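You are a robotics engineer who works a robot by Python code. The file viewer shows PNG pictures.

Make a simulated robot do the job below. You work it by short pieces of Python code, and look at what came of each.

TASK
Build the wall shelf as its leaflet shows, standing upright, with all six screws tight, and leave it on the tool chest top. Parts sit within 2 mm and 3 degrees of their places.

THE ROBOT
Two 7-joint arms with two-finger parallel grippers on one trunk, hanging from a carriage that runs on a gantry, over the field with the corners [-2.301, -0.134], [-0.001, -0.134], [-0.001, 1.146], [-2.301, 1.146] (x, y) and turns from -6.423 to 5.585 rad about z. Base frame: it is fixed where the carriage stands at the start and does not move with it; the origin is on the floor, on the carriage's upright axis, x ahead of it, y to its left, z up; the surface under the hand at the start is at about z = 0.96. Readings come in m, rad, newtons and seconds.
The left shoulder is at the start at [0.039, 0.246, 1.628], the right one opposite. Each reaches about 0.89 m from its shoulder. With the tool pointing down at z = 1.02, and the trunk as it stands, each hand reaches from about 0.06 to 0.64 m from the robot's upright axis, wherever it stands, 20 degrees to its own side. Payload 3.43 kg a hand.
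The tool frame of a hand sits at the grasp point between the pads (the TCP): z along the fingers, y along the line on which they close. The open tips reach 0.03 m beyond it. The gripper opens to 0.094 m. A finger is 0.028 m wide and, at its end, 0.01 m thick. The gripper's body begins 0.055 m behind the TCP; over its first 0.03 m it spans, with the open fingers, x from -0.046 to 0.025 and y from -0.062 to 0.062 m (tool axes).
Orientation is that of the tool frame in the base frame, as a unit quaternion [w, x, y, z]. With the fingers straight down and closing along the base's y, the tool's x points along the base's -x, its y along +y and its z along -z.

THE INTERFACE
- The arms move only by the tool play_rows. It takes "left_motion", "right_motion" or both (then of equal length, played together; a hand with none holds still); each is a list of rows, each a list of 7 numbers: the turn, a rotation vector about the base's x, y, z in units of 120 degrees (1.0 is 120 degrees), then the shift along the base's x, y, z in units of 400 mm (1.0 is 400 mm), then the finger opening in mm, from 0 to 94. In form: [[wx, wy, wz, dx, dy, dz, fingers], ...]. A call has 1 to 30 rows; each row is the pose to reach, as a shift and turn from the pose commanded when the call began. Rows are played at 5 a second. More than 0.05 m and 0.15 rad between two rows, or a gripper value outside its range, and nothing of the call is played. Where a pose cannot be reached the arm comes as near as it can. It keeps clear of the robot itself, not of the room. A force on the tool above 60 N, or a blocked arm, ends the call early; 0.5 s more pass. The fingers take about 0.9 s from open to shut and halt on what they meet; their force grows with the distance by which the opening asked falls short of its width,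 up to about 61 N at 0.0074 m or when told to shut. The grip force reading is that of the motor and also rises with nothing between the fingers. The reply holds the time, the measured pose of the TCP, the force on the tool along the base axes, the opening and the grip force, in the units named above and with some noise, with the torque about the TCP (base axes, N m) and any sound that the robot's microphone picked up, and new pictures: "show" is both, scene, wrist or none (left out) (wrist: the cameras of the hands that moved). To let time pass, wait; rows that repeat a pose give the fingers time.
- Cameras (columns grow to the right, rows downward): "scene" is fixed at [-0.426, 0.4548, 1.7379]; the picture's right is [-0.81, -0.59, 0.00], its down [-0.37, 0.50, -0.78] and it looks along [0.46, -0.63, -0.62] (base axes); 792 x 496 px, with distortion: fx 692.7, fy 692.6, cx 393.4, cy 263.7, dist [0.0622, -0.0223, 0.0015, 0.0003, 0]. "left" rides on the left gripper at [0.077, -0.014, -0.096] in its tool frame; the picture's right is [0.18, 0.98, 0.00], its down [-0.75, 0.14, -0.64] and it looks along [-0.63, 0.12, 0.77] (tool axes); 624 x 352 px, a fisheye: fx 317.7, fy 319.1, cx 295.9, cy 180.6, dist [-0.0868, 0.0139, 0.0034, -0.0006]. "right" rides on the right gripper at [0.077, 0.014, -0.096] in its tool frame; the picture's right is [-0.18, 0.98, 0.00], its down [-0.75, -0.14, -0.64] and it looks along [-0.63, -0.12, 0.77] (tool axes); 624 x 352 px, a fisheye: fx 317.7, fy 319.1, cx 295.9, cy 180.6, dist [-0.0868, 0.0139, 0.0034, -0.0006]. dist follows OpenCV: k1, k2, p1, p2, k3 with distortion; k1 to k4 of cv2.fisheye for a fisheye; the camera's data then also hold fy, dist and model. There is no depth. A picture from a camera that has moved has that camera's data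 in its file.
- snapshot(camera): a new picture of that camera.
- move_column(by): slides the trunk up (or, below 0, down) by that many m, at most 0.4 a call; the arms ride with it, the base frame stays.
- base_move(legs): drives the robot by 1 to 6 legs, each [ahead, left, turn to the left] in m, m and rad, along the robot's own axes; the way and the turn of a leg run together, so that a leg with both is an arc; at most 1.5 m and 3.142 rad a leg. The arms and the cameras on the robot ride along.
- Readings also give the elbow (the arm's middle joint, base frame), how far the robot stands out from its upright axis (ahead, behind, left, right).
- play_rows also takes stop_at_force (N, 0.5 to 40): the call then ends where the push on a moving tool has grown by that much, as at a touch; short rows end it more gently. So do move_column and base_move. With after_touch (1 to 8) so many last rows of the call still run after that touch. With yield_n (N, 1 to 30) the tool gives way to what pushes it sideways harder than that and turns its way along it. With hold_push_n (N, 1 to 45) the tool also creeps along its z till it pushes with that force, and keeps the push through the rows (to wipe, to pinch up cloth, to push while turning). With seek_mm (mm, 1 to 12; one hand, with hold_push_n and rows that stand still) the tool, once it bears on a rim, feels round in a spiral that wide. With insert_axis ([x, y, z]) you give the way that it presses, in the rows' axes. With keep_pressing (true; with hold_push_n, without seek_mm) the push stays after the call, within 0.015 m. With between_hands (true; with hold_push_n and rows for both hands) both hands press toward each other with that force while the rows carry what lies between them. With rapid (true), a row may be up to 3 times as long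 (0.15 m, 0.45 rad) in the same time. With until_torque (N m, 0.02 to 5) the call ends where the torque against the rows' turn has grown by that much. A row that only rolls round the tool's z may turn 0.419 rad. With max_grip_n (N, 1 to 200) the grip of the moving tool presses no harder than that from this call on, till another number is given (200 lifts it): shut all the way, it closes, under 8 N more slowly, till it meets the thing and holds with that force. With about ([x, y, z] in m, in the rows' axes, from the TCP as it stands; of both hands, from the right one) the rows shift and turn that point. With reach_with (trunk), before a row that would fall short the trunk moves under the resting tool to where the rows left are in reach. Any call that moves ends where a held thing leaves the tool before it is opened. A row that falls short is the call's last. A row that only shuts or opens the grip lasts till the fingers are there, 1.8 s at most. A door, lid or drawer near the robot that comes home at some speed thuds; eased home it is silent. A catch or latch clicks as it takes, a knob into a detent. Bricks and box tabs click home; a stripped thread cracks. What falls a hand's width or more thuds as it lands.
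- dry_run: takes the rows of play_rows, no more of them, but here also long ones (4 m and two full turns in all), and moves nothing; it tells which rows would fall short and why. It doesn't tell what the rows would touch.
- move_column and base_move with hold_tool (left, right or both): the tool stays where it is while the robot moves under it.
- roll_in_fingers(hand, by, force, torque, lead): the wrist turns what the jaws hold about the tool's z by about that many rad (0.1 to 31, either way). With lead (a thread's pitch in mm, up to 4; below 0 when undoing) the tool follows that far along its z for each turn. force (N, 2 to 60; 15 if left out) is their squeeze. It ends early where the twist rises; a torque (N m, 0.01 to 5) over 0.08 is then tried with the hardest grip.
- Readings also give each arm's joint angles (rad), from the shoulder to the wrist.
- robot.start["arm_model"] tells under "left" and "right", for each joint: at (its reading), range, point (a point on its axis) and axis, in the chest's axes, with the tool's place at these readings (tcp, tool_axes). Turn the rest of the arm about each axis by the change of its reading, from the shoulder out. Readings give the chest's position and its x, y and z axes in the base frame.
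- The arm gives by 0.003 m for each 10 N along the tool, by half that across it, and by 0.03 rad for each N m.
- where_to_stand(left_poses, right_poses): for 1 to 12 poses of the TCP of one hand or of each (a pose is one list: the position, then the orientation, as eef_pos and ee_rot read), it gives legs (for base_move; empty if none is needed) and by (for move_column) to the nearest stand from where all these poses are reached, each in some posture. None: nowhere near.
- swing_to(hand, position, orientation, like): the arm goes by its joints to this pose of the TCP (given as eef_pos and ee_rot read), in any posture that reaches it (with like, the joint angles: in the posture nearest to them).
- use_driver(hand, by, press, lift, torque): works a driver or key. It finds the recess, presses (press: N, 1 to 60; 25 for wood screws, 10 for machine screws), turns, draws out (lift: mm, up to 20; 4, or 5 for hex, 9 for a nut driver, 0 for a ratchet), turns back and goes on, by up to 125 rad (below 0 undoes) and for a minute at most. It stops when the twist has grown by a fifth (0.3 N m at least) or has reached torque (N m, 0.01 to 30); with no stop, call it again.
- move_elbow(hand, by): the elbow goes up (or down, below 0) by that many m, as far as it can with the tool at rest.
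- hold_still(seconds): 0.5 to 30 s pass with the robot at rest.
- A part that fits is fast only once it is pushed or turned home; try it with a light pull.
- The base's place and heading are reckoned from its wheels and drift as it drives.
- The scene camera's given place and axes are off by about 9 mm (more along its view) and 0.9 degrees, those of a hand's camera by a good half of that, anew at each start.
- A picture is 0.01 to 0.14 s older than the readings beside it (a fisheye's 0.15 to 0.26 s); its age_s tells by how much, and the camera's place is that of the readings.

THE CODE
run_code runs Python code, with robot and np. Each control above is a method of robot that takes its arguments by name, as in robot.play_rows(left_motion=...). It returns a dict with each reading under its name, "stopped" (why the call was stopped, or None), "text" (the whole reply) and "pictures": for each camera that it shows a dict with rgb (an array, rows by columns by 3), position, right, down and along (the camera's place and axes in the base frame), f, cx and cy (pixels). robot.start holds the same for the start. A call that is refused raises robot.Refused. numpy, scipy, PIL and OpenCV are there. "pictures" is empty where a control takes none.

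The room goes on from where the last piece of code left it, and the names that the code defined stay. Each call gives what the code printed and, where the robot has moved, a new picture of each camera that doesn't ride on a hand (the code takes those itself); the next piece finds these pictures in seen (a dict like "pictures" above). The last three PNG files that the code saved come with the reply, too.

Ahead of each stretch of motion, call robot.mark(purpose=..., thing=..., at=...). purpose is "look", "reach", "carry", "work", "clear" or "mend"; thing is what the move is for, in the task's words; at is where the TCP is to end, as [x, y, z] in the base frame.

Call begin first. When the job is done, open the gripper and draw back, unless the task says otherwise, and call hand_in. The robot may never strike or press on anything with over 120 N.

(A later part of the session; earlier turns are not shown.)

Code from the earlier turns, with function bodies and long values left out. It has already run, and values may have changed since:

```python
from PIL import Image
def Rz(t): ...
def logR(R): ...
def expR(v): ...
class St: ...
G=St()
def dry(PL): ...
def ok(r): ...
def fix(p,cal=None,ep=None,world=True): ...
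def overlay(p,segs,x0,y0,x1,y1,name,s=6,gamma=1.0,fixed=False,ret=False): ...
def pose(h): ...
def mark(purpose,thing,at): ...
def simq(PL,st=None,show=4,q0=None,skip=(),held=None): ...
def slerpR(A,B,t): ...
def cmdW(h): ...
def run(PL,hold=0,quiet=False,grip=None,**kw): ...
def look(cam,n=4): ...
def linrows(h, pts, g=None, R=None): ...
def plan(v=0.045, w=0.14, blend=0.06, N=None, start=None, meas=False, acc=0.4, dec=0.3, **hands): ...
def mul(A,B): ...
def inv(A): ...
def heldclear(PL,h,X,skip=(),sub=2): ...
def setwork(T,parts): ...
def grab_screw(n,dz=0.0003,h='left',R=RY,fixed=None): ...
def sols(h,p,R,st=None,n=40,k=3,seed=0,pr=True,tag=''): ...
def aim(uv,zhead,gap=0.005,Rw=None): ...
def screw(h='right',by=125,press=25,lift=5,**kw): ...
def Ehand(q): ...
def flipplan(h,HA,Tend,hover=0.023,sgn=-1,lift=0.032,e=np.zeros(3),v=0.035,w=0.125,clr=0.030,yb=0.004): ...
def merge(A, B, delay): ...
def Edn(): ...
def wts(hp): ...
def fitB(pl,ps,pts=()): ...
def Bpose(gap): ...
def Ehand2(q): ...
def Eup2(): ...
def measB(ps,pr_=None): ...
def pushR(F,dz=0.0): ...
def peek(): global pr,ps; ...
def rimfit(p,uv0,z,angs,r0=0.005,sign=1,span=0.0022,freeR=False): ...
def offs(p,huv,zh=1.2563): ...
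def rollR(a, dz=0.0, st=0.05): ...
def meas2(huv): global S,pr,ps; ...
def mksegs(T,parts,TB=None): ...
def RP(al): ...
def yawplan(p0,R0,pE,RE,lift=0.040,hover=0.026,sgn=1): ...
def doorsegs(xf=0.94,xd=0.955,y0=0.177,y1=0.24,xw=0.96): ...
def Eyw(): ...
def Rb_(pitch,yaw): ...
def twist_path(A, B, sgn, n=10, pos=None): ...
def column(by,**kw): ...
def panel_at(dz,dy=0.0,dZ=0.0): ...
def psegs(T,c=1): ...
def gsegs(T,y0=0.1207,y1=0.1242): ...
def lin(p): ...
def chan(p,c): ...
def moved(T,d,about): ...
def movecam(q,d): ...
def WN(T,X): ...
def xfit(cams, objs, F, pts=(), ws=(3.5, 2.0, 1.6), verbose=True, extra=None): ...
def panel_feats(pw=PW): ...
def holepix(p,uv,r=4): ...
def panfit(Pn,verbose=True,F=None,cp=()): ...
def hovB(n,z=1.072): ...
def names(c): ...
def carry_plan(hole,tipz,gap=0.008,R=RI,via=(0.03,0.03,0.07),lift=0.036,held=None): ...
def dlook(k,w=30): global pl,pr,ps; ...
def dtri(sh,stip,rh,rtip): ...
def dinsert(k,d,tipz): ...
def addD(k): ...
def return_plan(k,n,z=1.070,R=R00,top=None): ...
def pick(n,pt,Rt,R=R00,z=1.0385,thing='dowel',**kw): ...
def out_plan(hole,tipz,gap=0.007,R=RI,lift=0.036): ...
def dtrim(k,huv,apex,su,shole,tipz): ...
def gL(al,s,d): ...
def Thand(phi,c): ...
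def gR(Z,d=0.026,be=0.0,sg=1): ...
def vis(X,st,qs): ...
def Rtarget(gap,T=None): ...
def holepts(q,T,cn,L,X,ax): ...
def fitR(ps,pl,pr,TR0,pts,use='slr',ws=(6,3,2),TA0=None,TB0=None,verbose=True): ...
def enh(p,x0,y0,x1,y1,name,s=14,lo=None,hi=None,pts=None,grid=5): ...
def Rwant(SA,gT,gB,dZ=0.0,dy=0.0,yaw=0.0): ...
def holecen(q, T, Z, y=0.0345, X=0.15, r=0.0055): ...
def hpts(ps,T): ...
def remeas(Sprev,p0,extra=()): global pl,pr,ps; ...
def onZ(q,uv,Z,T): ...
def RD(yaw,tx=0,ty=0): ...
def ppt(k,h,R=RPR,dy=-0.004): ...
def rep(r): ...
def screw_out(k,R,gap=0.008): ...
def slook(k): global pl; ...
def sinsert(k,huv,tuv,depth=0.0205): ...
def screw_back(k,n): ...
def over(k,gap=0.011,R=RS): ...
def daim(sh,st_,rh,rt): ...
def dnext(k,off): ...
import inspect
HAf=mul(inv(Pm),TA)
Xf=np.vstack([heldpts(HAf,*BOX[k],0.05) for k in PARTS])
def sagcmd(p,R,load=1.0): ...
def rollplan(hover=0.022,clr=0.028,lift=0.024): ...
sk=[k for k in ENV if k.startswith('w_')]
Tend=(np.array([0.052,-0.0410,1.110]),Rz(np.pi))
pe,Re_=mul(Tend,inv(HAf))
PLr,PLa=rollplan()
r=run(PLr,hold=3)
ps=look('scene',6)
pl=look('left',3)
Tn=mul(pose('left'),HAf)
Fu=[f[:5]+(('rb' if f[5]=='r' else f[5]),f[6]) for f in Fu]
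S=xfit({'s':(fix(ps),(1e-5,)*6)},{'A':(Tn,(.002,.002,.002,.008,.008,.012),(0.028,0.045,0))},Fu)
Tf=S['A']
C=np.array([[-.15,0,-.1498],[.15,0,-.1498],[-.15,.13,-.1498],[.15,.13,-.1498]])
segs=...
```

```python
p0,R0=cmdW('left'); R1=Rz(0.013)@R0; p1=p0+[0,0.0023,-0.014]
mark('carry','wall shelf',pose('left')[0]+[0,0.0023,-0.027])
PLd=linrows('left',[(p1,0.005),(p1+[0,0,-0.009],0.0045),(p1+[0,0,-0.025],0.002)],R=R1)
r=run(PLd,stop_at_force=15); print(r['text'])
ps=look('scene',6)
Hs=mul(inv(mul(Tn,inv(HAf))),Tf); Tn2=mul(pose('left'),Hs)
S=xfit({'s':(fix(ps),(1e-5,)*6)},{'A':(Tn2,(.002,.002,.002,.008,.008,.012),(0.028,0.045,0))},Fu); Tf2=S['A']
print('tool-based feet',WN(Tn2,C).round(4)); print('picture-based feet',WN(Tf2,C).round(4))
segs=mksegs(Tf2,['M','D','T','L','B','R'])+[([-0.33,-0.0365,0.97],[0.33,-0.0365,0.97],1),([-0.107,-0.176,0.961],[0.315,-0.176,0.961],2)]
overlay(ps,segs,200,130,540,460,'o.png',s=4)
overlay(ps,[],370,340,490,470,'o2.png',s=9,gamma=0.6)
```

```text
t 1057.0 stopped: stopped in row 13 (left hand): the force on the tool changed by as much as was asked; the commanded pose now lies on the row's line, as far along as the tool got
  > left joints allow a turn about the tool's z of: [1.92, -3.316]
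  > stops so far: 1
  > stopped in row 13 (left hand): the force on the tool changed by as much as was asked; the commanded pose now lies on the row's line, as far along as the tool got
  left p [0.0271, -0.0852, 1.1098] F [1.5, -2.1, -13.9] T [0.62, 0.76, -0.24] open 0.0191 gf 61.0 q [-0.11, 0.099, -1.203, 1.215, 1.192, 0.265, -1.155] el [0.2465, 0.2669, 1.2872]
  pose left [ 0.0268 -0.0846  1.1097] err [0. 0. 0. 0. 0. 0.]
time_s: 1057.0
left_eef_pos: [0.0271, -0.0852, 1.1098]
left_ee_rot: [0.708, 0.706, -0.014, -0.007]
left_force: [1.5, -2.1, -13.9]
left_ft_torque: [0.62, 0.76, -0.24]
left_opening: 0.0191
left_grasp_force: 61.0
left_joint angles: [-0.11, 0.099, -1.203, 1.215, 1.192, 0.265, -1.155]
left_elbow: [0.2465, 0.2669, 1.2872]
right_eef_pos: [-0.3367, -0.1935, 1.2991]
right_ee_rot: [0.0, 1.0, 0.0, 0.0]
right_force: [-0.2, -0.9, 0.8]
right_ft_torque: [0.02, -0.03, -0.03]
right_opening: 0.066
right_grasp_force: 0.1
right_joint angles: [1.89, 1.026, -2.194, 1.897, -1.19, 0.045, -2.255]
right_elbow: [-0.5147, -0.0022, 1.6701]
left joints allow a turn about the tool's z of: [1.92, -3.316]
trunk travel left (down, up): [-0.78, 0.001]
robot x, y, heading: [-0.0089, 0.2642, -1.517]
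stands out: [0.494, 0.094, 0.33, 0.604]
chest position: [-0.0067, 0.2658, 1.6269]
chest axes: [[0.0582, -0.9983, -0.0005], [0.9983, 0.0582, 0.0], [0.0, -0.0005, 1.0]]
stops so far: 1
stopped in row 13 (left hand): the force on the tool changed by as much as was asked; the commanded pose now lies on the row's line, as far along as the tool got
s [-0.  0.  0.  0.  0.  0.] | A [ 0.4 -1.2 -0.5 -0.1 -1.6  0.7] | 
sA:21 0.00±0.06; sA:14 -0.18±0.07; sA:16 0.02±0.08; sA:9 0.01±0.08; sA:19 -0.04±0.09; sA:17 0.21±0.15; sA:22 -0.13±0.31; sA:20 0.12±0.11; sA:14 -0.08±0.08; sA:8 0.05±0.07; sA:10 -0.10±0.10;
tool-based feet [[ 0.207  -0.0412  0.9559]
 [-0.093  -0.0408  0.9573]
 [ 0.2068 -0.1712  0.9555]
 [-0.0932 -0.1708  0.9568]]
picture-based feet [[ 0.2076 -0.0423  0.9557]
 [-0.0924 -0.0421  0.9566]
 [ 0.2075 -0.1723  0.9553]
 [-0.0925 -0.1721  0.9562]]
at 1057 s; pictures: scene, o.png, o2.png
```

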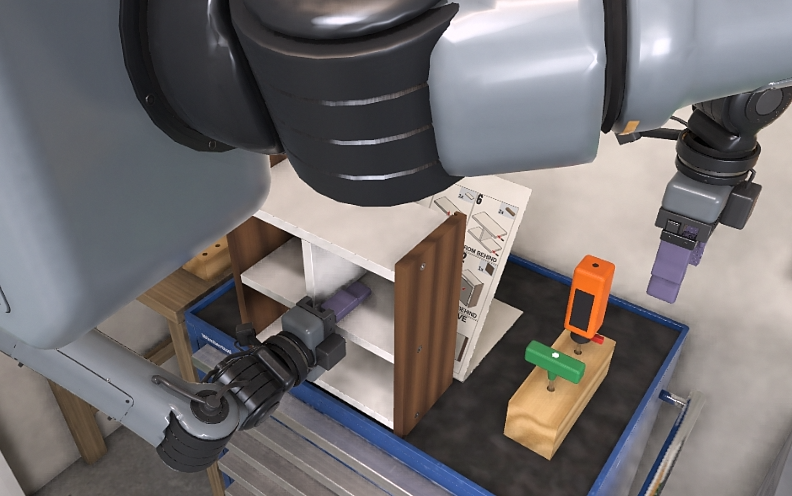

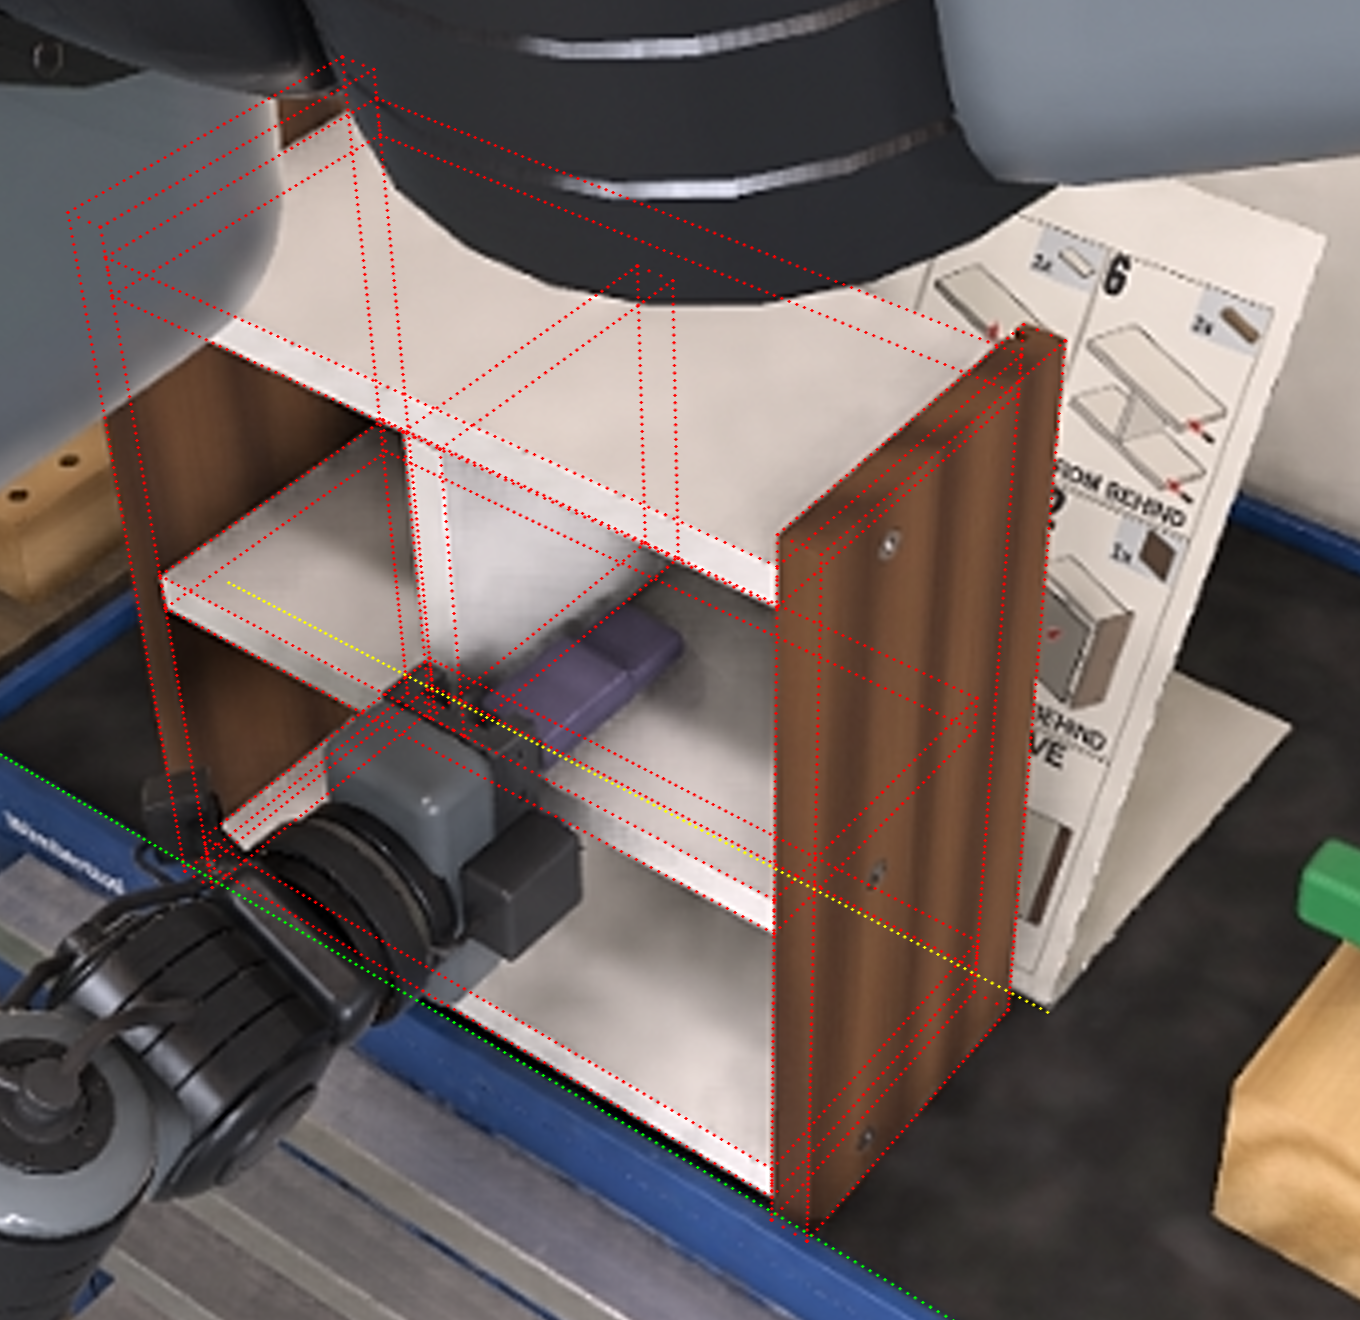

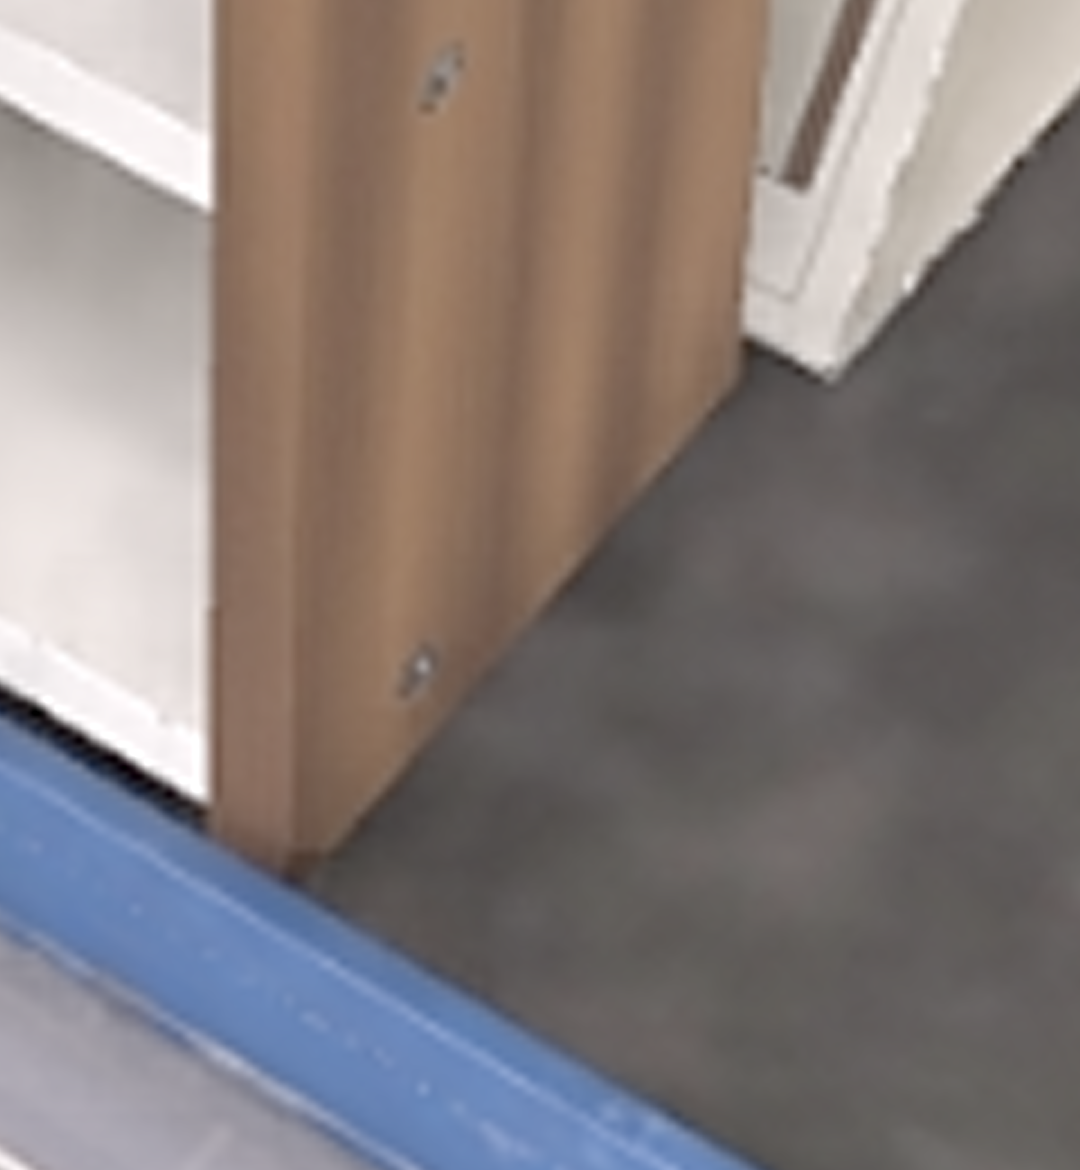

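```python
TA=(np.array([0.0575,-0.0420,1.1065]),Rz(np.pi)); setwork(TA,['M','D','T','L','B','P','R'])
p0,R0=cmdW('left')
Rl=expR([0.005,0.008,0])@R0
pa=p0+[0,0,-0.003]
Sx=[(p0+[0,0,-0.0015],slerpR(R0,Rl,.5),0.),(pa,Rl,0.),(pa,Rl,0.),(pa,Rl,44.)]
PLo={'left':((p0,R0,0.),Sx)}
PLb=plan(v=0.035,start={'left':(pa,Rl,44.)},left=[(pa+[0,0.125,0.002],Rl,44,0.035),(np.array([0.16,0.085,1.13]),Rl,44)])
for s in PLb['left'][1]: print(s[0].round(4))
G.held['left']=None
simq(PLb,show=1,skip=['w_M','w_D'])
dry({'left':((p0,R0,0.),[(s[0],s[1],0.) for s in Sx+PLb['left'][1]])})
```

```text
[ 0.0268 -0.0726  1.1069]
[ 0.0268 -0.0453  1.1073]
[ 0.0268 -0.0126  1.1078]
[0.0287 0.0198 1.1086]
[0.0471 0.0453 1.1119]
[0.077  0.0572 1.1167]
[0.1076 0.0674 1.1216]
[0.1356 0.0768 1.1261]
[0.1533 0.0828 1.1289]
[0.16  0.085 1.13 ]
left
  0 [ 0.027 -0.073  1.107] e0.000 mg0.26 [-0.13  0.1  -1.21  1.22  1.21  0.28 -1.15] el[0.25 0.27 1.29] w_P 0.058 oth0.36 cg0.188 
  1 [ 0.027 -0.045  1.107] e0.000 mg0.22 [-0.18  0.11 -1.23  1.24  1.24  0.3  -1.15] el[0.25 0.29 1.29] w_B 0.077 oth0.37 cg0.188 
  2 [ 0.027 -0.013  1.108] e0.000 mg0.18 [-0.23  0.13 -1.25  1.26  1.28  0.34 -1.15] el[0.25 0.31 1.29] w_B 0.085 oth0.38 cg0.187 
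  3 [0.029 0.02  1.109] e0.000 mg0.14 [-0.28  0.14 -1.27  1.27  1.33  0.38 -1.14] el[0.25 0.33 1.3 ] w_R 0.094 oth0.38 cg0.187 
  4 [0.047 0.045 1.112] e0.000 mg0.11 [-0.33  0.19 -1.29  1.32  1.36  0.4  -1.13] el[0.27 0.34 1.3 ] w_T 0.103 oth0.38 cg0.186 
  5 [0.077 0.057 1.117] e0.000 mg0.09 [-0.35  0.28 -1.3   1.4   1.38  0.4  -1.12] el[0.3  0.35 1.31] w_T 0.106 oth0.38 cg0.186 
  6 [0.108 0.067 1.122] e0.000 mg0.07 [-0.37  0.36 -1.3   1.46  1.39  0.4  -1.1 ] el[0.33 0.36 1.32] w_L 0.104 oth0.38 cg0.186 
  7 [0.136 0.077 1.126] e0.000 mg0.06 [-0.39  0.44 -1.29  1.51  1.41  0.4  -1.07] el[0.35 0.36 1.33] w_L 0.096 oth0.38 cg0.186 
  8 [0.153 0.083 1.129] e0.000 mg0.05 [-0.41  0.48 -1.29  1.54  1.42  0.41 -1.05] el[0.37 0.36 1.34] w_L 0.095 oth0.38 cg0.186 
  9 [0.16  0.085 1.13 ] e0.000 mg0.04 [-0.42  0.5  -1.29  1.55  1.43  0.41 -1.04] el[0.37 0.37 1.34] w_L 0.096 oth0.38 cg0.186 
14 rows; dry: every row is in reach
at 1057 s; pictures: scene
```

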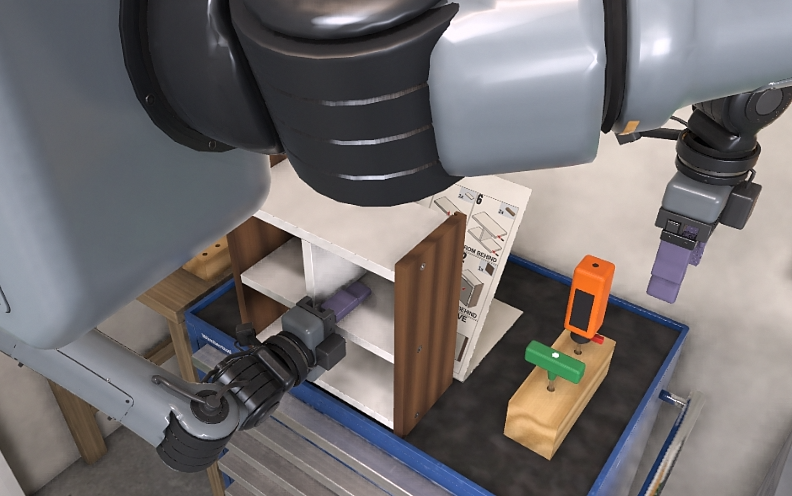

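```python
mark('clear','wall shelf',[0.14,0.075,1.13])
r=ok(run(PLo))
F=np.array(r['left_force']); print(F,r['left_opening'])
if r['left_opening']>0.036 and np.linalg.norm(F)<5:
    pa,Rl=cmdW('left')
    PLb=plan(v=0.035,left=[(pa+[0,0.125,0.002],Rl,44,0.035),(np.array([0.14,0.075,1.13]),Rl,44)])
    r=run(PLb,hold=2); print(r['text'])
ps=look('scene',8); pl=look('left',6)
Image.fromarray(np.clip(pl['rgb'],0,255).astype(np.uint8)).resize((1560,880),Image.BICUBIC).save('l.png')
overlay(ps,[],200,130,540,460,'o.png',s=4)
```

```text
t 1059.2 stopped: None
  > left_mean force: [0.66, 0.96, 0.5]
  > right_mean force: [0.16, -0.07, -0.18]
  > left joints allow a turn about the tool's z of: [1.92, -3.316]
  > stops so far: 1
  left p [0.0273, -0.0853, 1.1055] F [0.8, 0.9, 0.2] T [-0.01, -0.01, -0.01] open 0.0442 gf 0.1 q [-0.112, 0.087, -1.194, 1.183, 1.192, 0.281, -1.141] el [0.2398, 0.2646, 1.2871]
  pose left [ 0.0268 -0.0836  1.1043] err [ 0.   1.  -2.3 -6.4 -9.4  0.3]
[0.8 0.9 0.2] 0.0442
t 1061.4 stopped: None
  > left_mean force: [0.29, -0.21, 0.42]
  > right_mean force: [-0.14, -0.19, -0.43]
  > left joints allow a turn about the tool's z of: [1.92, -4.887]
  > stops so far: 1
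  left p [0.1406, 0.0771, 1.1269] F [-0.3, -0.7, -0.1] T [0.0, -0.01, 0.02] open 0.0442 gf 0.1 q [-0.534, 0.407, -1.068, 1.56, 1.216, 0.531, -1.147] el [0.3396, 0.3995, 1.3409]
  pose left [0.1409 0.0769 1.1268] err [ 0.9  1.9 -3.2 -6.5 -9.2 -0. ]
time_s: 1061.4
left_eef_pos: [0.1406, 0.0771, 1.1269]
left_ee_rot: [0.709, 0.705, -0.014, -0.007]
left_force: [-0.3, -0.7, -0.1]
left_mean force: [0.29, -0.21, 0.42]
left_ft_torque: [0.0, -0.01, 0.02]
left_opening: 0.0442
left_grasp_force: 0.1
left_joint angles: [-0.534, 0.407, -1.068, 1.56, 1.216, 0.531, -1.147]
left_elbow: [0.3396, 0.3995, 1.3409]
right_eef_pos: [-0.3367, -0.1939, 1.2993]
right_ee_rot: [0.0, 1.0, 0.0, 0.0]
right_force: [-0.3, -0.9, 0.6]
right_mean force: [-0.14, -0.19, -0.43]
right_ft_torque: [-0.01, 0.0, 0.04]
right_opening: 0.066
right_grasp_force: 0.0
right_joint angles: [1.89, 1.026, -2.194, 1.895, -1.19, 0.045, -2.255]
right_elbow: [-0.515, 0.0019, 1.6726]
left joints allow a turn about the tool's z of: [1.92, -4.887]
trunk travel left (down, up): [-0.78, 0.001]
robot x, y, heading: [-0.0089, 0.2642, -1.517]
stands out: [0.495, 0.186, 0.436, 0.604]
chest position: [-0.0067, 0.2655, 1.6274]
chest axes: [[0.0582, -0.9983, 0.0], [0.9983, 0.0582, 0.0], [0.0, 0.0, 1.0]]
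stops so far: 1
at 1061 s; pictures: scene, l.png, o.png
```

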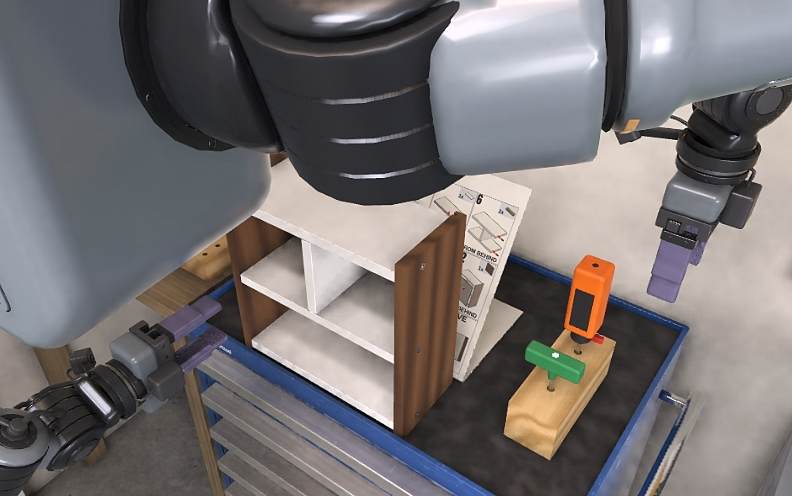

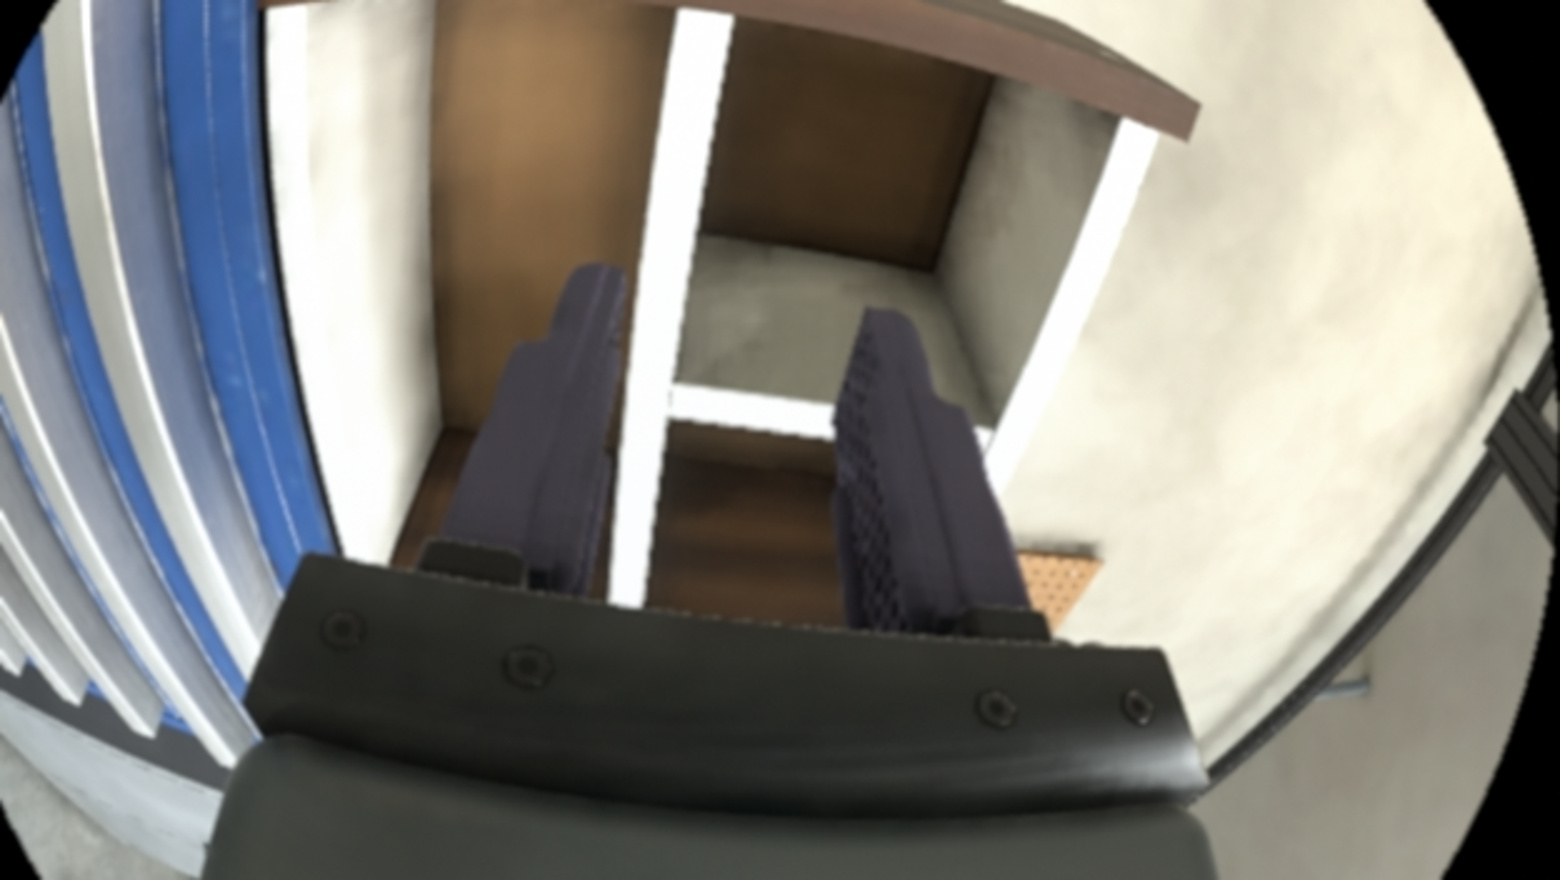

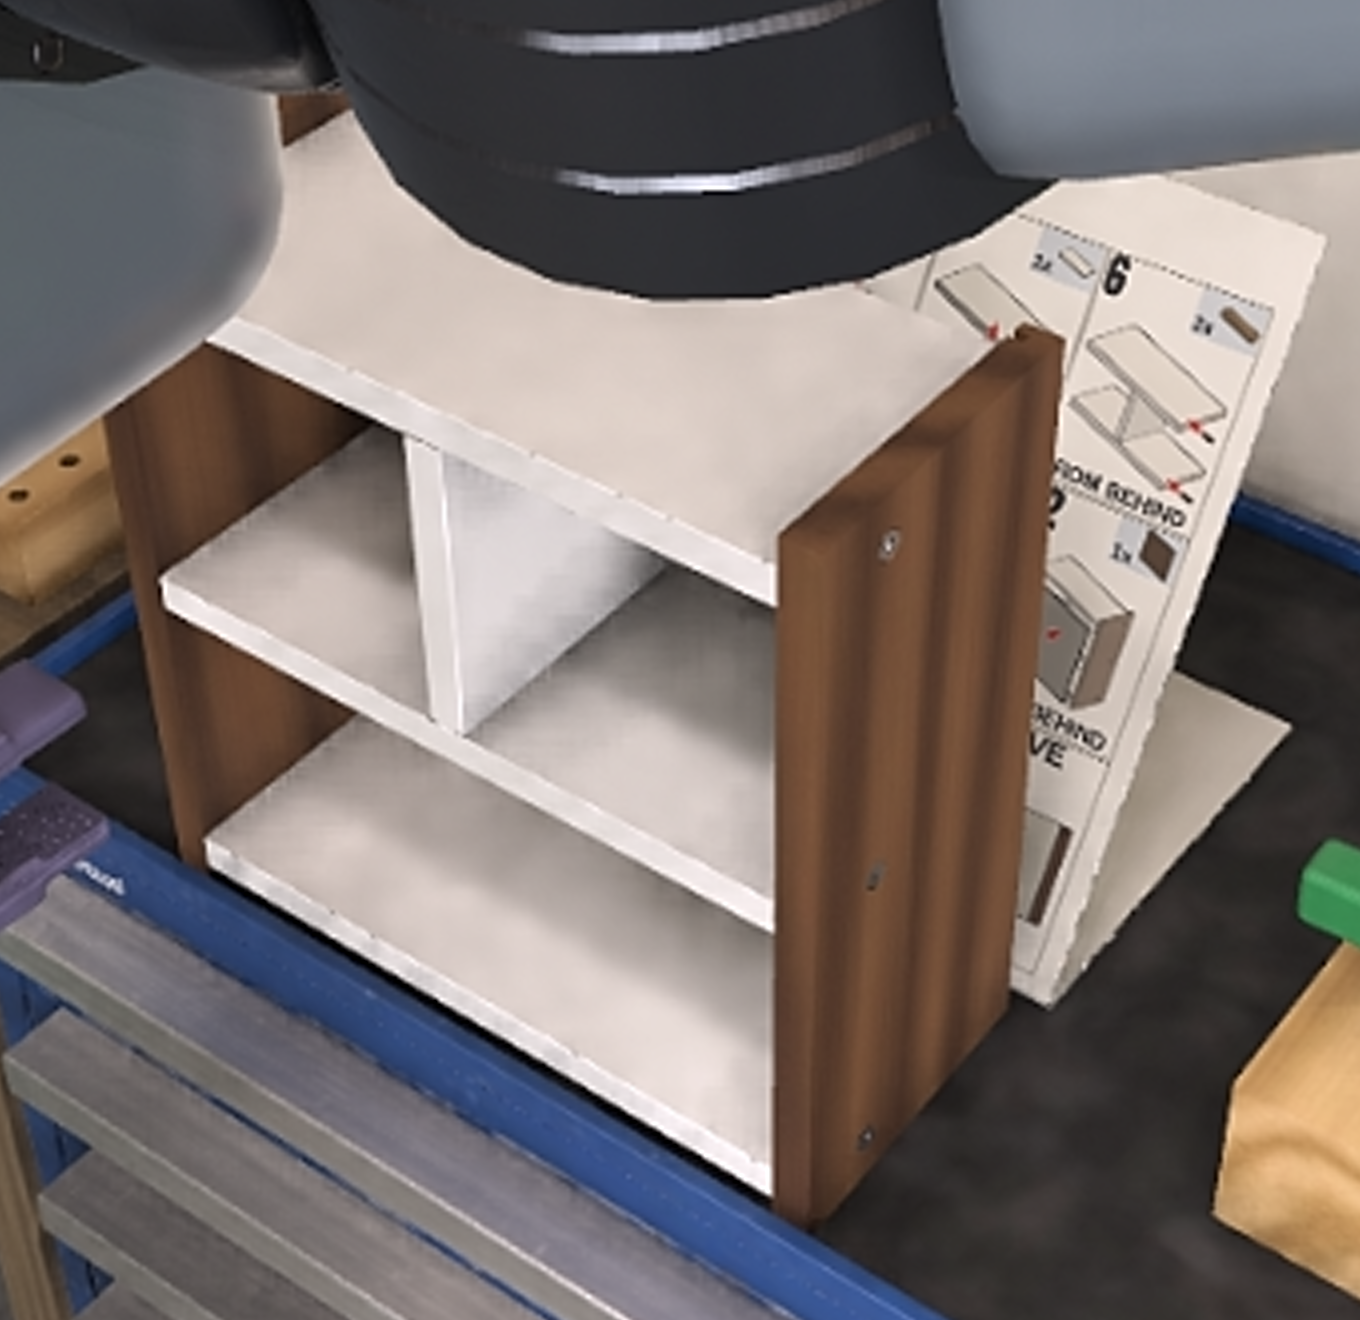

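```python
import os,glob
print(sorted(glob.glob('*.png'))[:200])
Fs=[('s','A',[-.12,0,-.1375],[.125,0,-.1375],'e','g',.3),
('s','A',[-.125,0,-.0075],[-.04,0,-.0075],'e','g',.3),
('s','A',[0.04,0,-.0075],[.125,0,-.0075],'e','g',.4),
('s','A',[-.06,0,.1265],[-.015,0,.1265],'e','g',.3),
('s','A',[0.03,0,.1265],[.125,0,.1265],'e','g',.4),
('s','A',[.135,0,-.11],[.135,0,.12],'e','g',.3),
('s','A',[.15,0.02,-.147],[.15,.12,-.147],'e','rb',.4),
('s','A',[.15,0.13,-.12],[.15,.13,.14],'e','g',.4),
('s','A',[.135,0.01,.153],[.135,.11,.153],'e','g',.4),
('s','A',[-.135,0.01,.0075],[-.135,.09,.0075],'e','g',.3),
('s','A',[-.135,0.01,-.1225],[-.135,.07,-.1225],'e','g',.3),
('s','A',[-.15,0,-.12],[-.15,0,-.03],'e','rb',.5),
('s','A',[-.0075,0,.02],[-.0075,0,.12],'e','g',.5),
('l','A',[-.13,0,-.0075],[-.06,0,-.0075],'e','g',.4),
('l','A',[-.13,0,.0075],[-.02,0,.0075],'e','g',.4),
('l','A',[.02,0,.0075],[.12,0,.0075],'e','g',.4),
('l','A',[-.13,0,.1265],[-.03,0,.1265],'e','g',.4),
('l','A',[-.13,0,-.1375],[.0,0,-.1375],'e','g',.4),
('l','A',[-.0075,0,.012],[-.0075,0,.06],'e','g',.4),
('l','A',[.0075,0,.012],[.0075,0,.06],'e','g',.4),
('l','A',[-.135,0,.085],[-.135,0,.12],'e','g',.5),
('l','A',[-.15,0,.11],[-.15,0,.15],'e','rb',.5),
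('l','A',[-.0075,.117,.015],[-.0075,.117,.115],'e','g',.5),
('l','A',[-.12,.1209,-.1225],[.12,.1209,-.1225],'e','g',.5)]
S=xfit({'s':(fix(ps),(.001,)*3+(.001,)*3),'l':(fix(pl),(.002,)*3+(.006,)*3)},{'A':(TA,(.003,.003,.003,.02,.02,.02),(0,0.065,0))},Fs)
Tz=S['A']; print(Tz[0].round(4),np.degrees(logR(Tz[1]@Rz(np.pi).T)).round(2))
segs=mksegs(Tz,['M','D','T','L','B','R'])
ql=dict(S['l']); ql['rgb']=pl['rgb']; overlay(ql,segs,80,0,520,270,'l.png',s=3.5,fixed=True)
s0=robot.start['pictures']['scene']['rgb'] if 'pictures' in robot.start else None
Image.fromarray(np.vstack([np.clip(s0,0,255).astype(np.uint8),np.clip(ps['rgb'],0,255).astype(np.uint8)])).resize((1188,1488),Image.BICUBIC).save('s.png')
```

```text
['a.png', 'b.png', 'c.png', 'l.png', 'l2.png', 'leaf.png', 'left.png', 'o.png', 'o2.png', 'r.png', 'r2.png', 'right.png', 's.png', 's0.png', 's2.png', 'scene.png']
s [-0.   0.3  0.3  0.  -0.3  0.2] | l [ 0.2 -1.7 -2.   3.4  2.6  1.6] | A [-0.1  0.8  0.9  1.9  2.9 -0.9] | 
sA:24 0.09±0.06; sA:16 -0.01±0.05; sA:19 -0.07±0.05; sA:9 0.02±0.08; sA:18 -0.01±0.17; sA:20 0.03±0.11; sA:19 -0.23±0.17; sA:22 0.21±0.32; sA:20 0.13±0.14; sA:14 -0.12±0.09; sA:11 0.08±0.09; sA:14 0.08±0.07; sA:20 -0.23±0.10; lA:24 -0.12±0.11; lA:24 -0.06±0.13; lA:22 0.05±0.16; lA:24 0.28±0.09; lA:24 0.14±0.06; lA:18 0.11±0.13; lA:17 0.23±0.13; lA:10 -0.76±0.07; lA:4 0.70±0.51; lA:24 -0.23±0.14; lA:22 -0.40±0.09;
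[ 0.0574 -0.0412  1.1075] [ 0.11  0.16 -0.05]
at 1061 s; pictures: l.png, s.png
```

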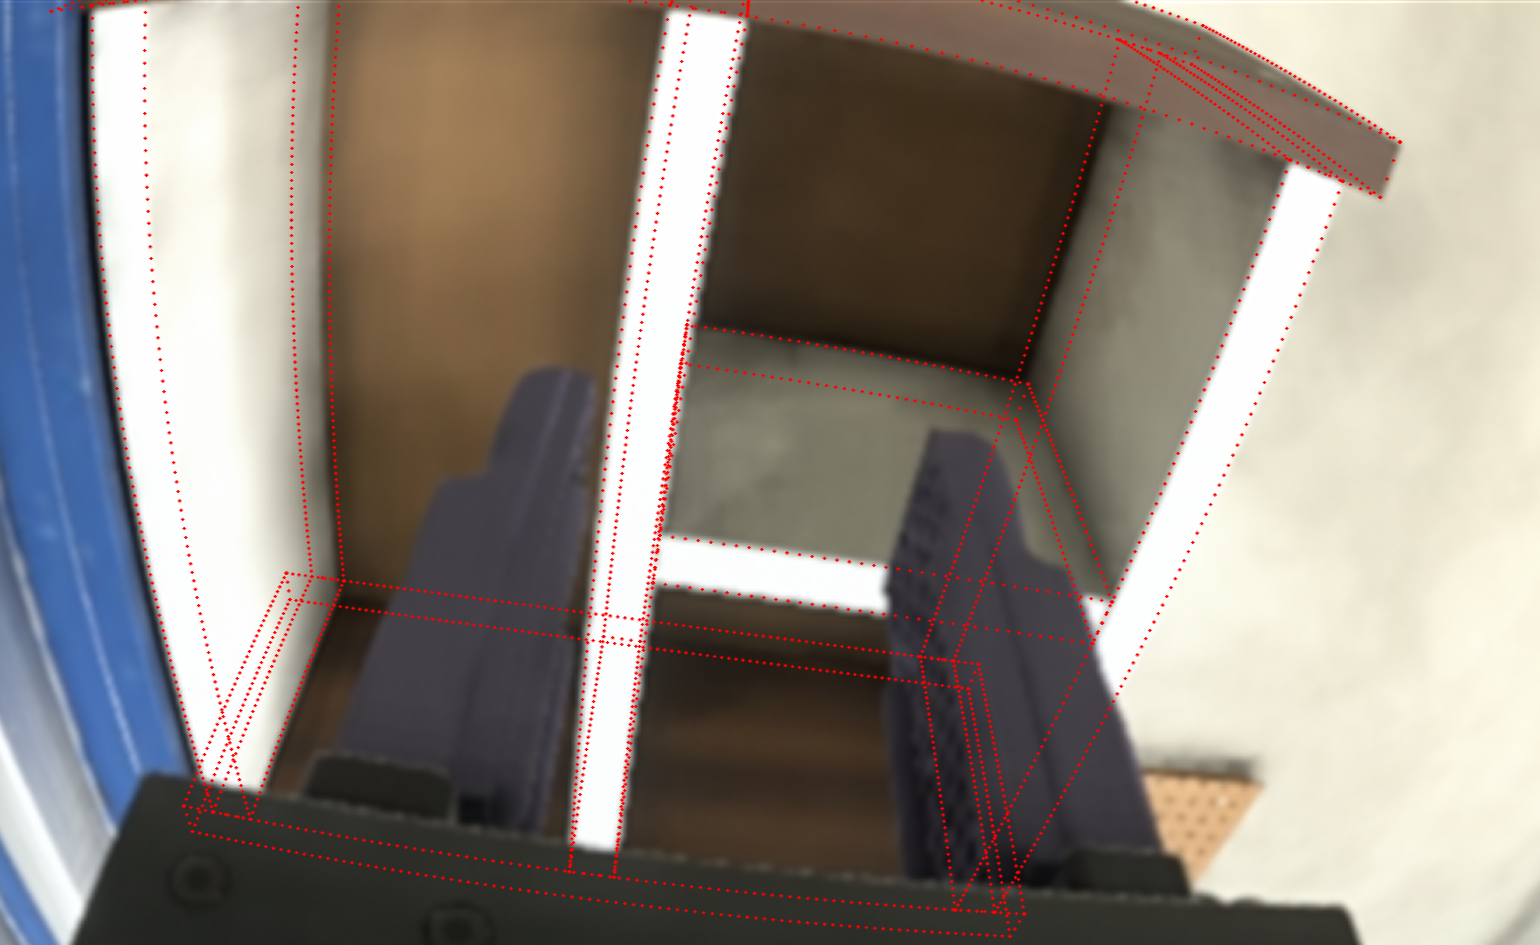

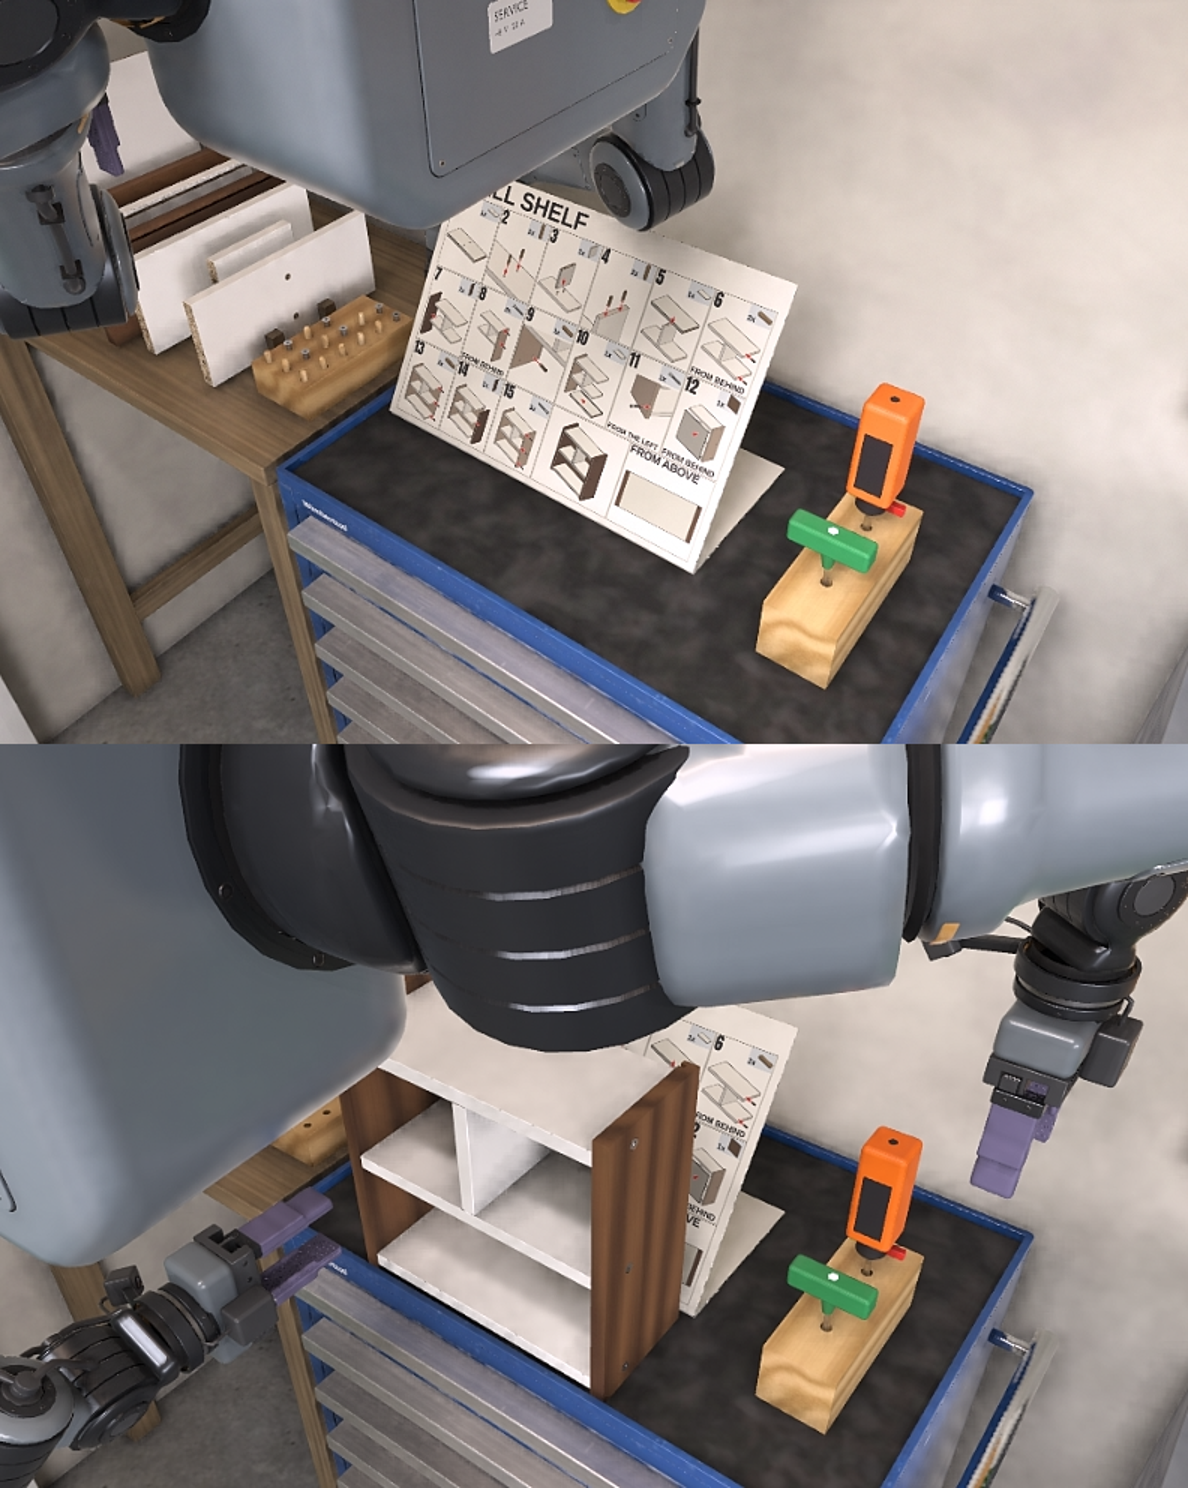

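```python
a=np.clip(s0,0,255).astype(np.uint8)
Image.fromarray(a[250:385,320:490]).resize((1360,1080),Image.BICUBIC).save('a.png')
im=Image.open('leaf.png'); print(im.size); im.save('b.png')
```

```text
(1800, 1350)
at 1061 s; pictures: a.png, b.png
```

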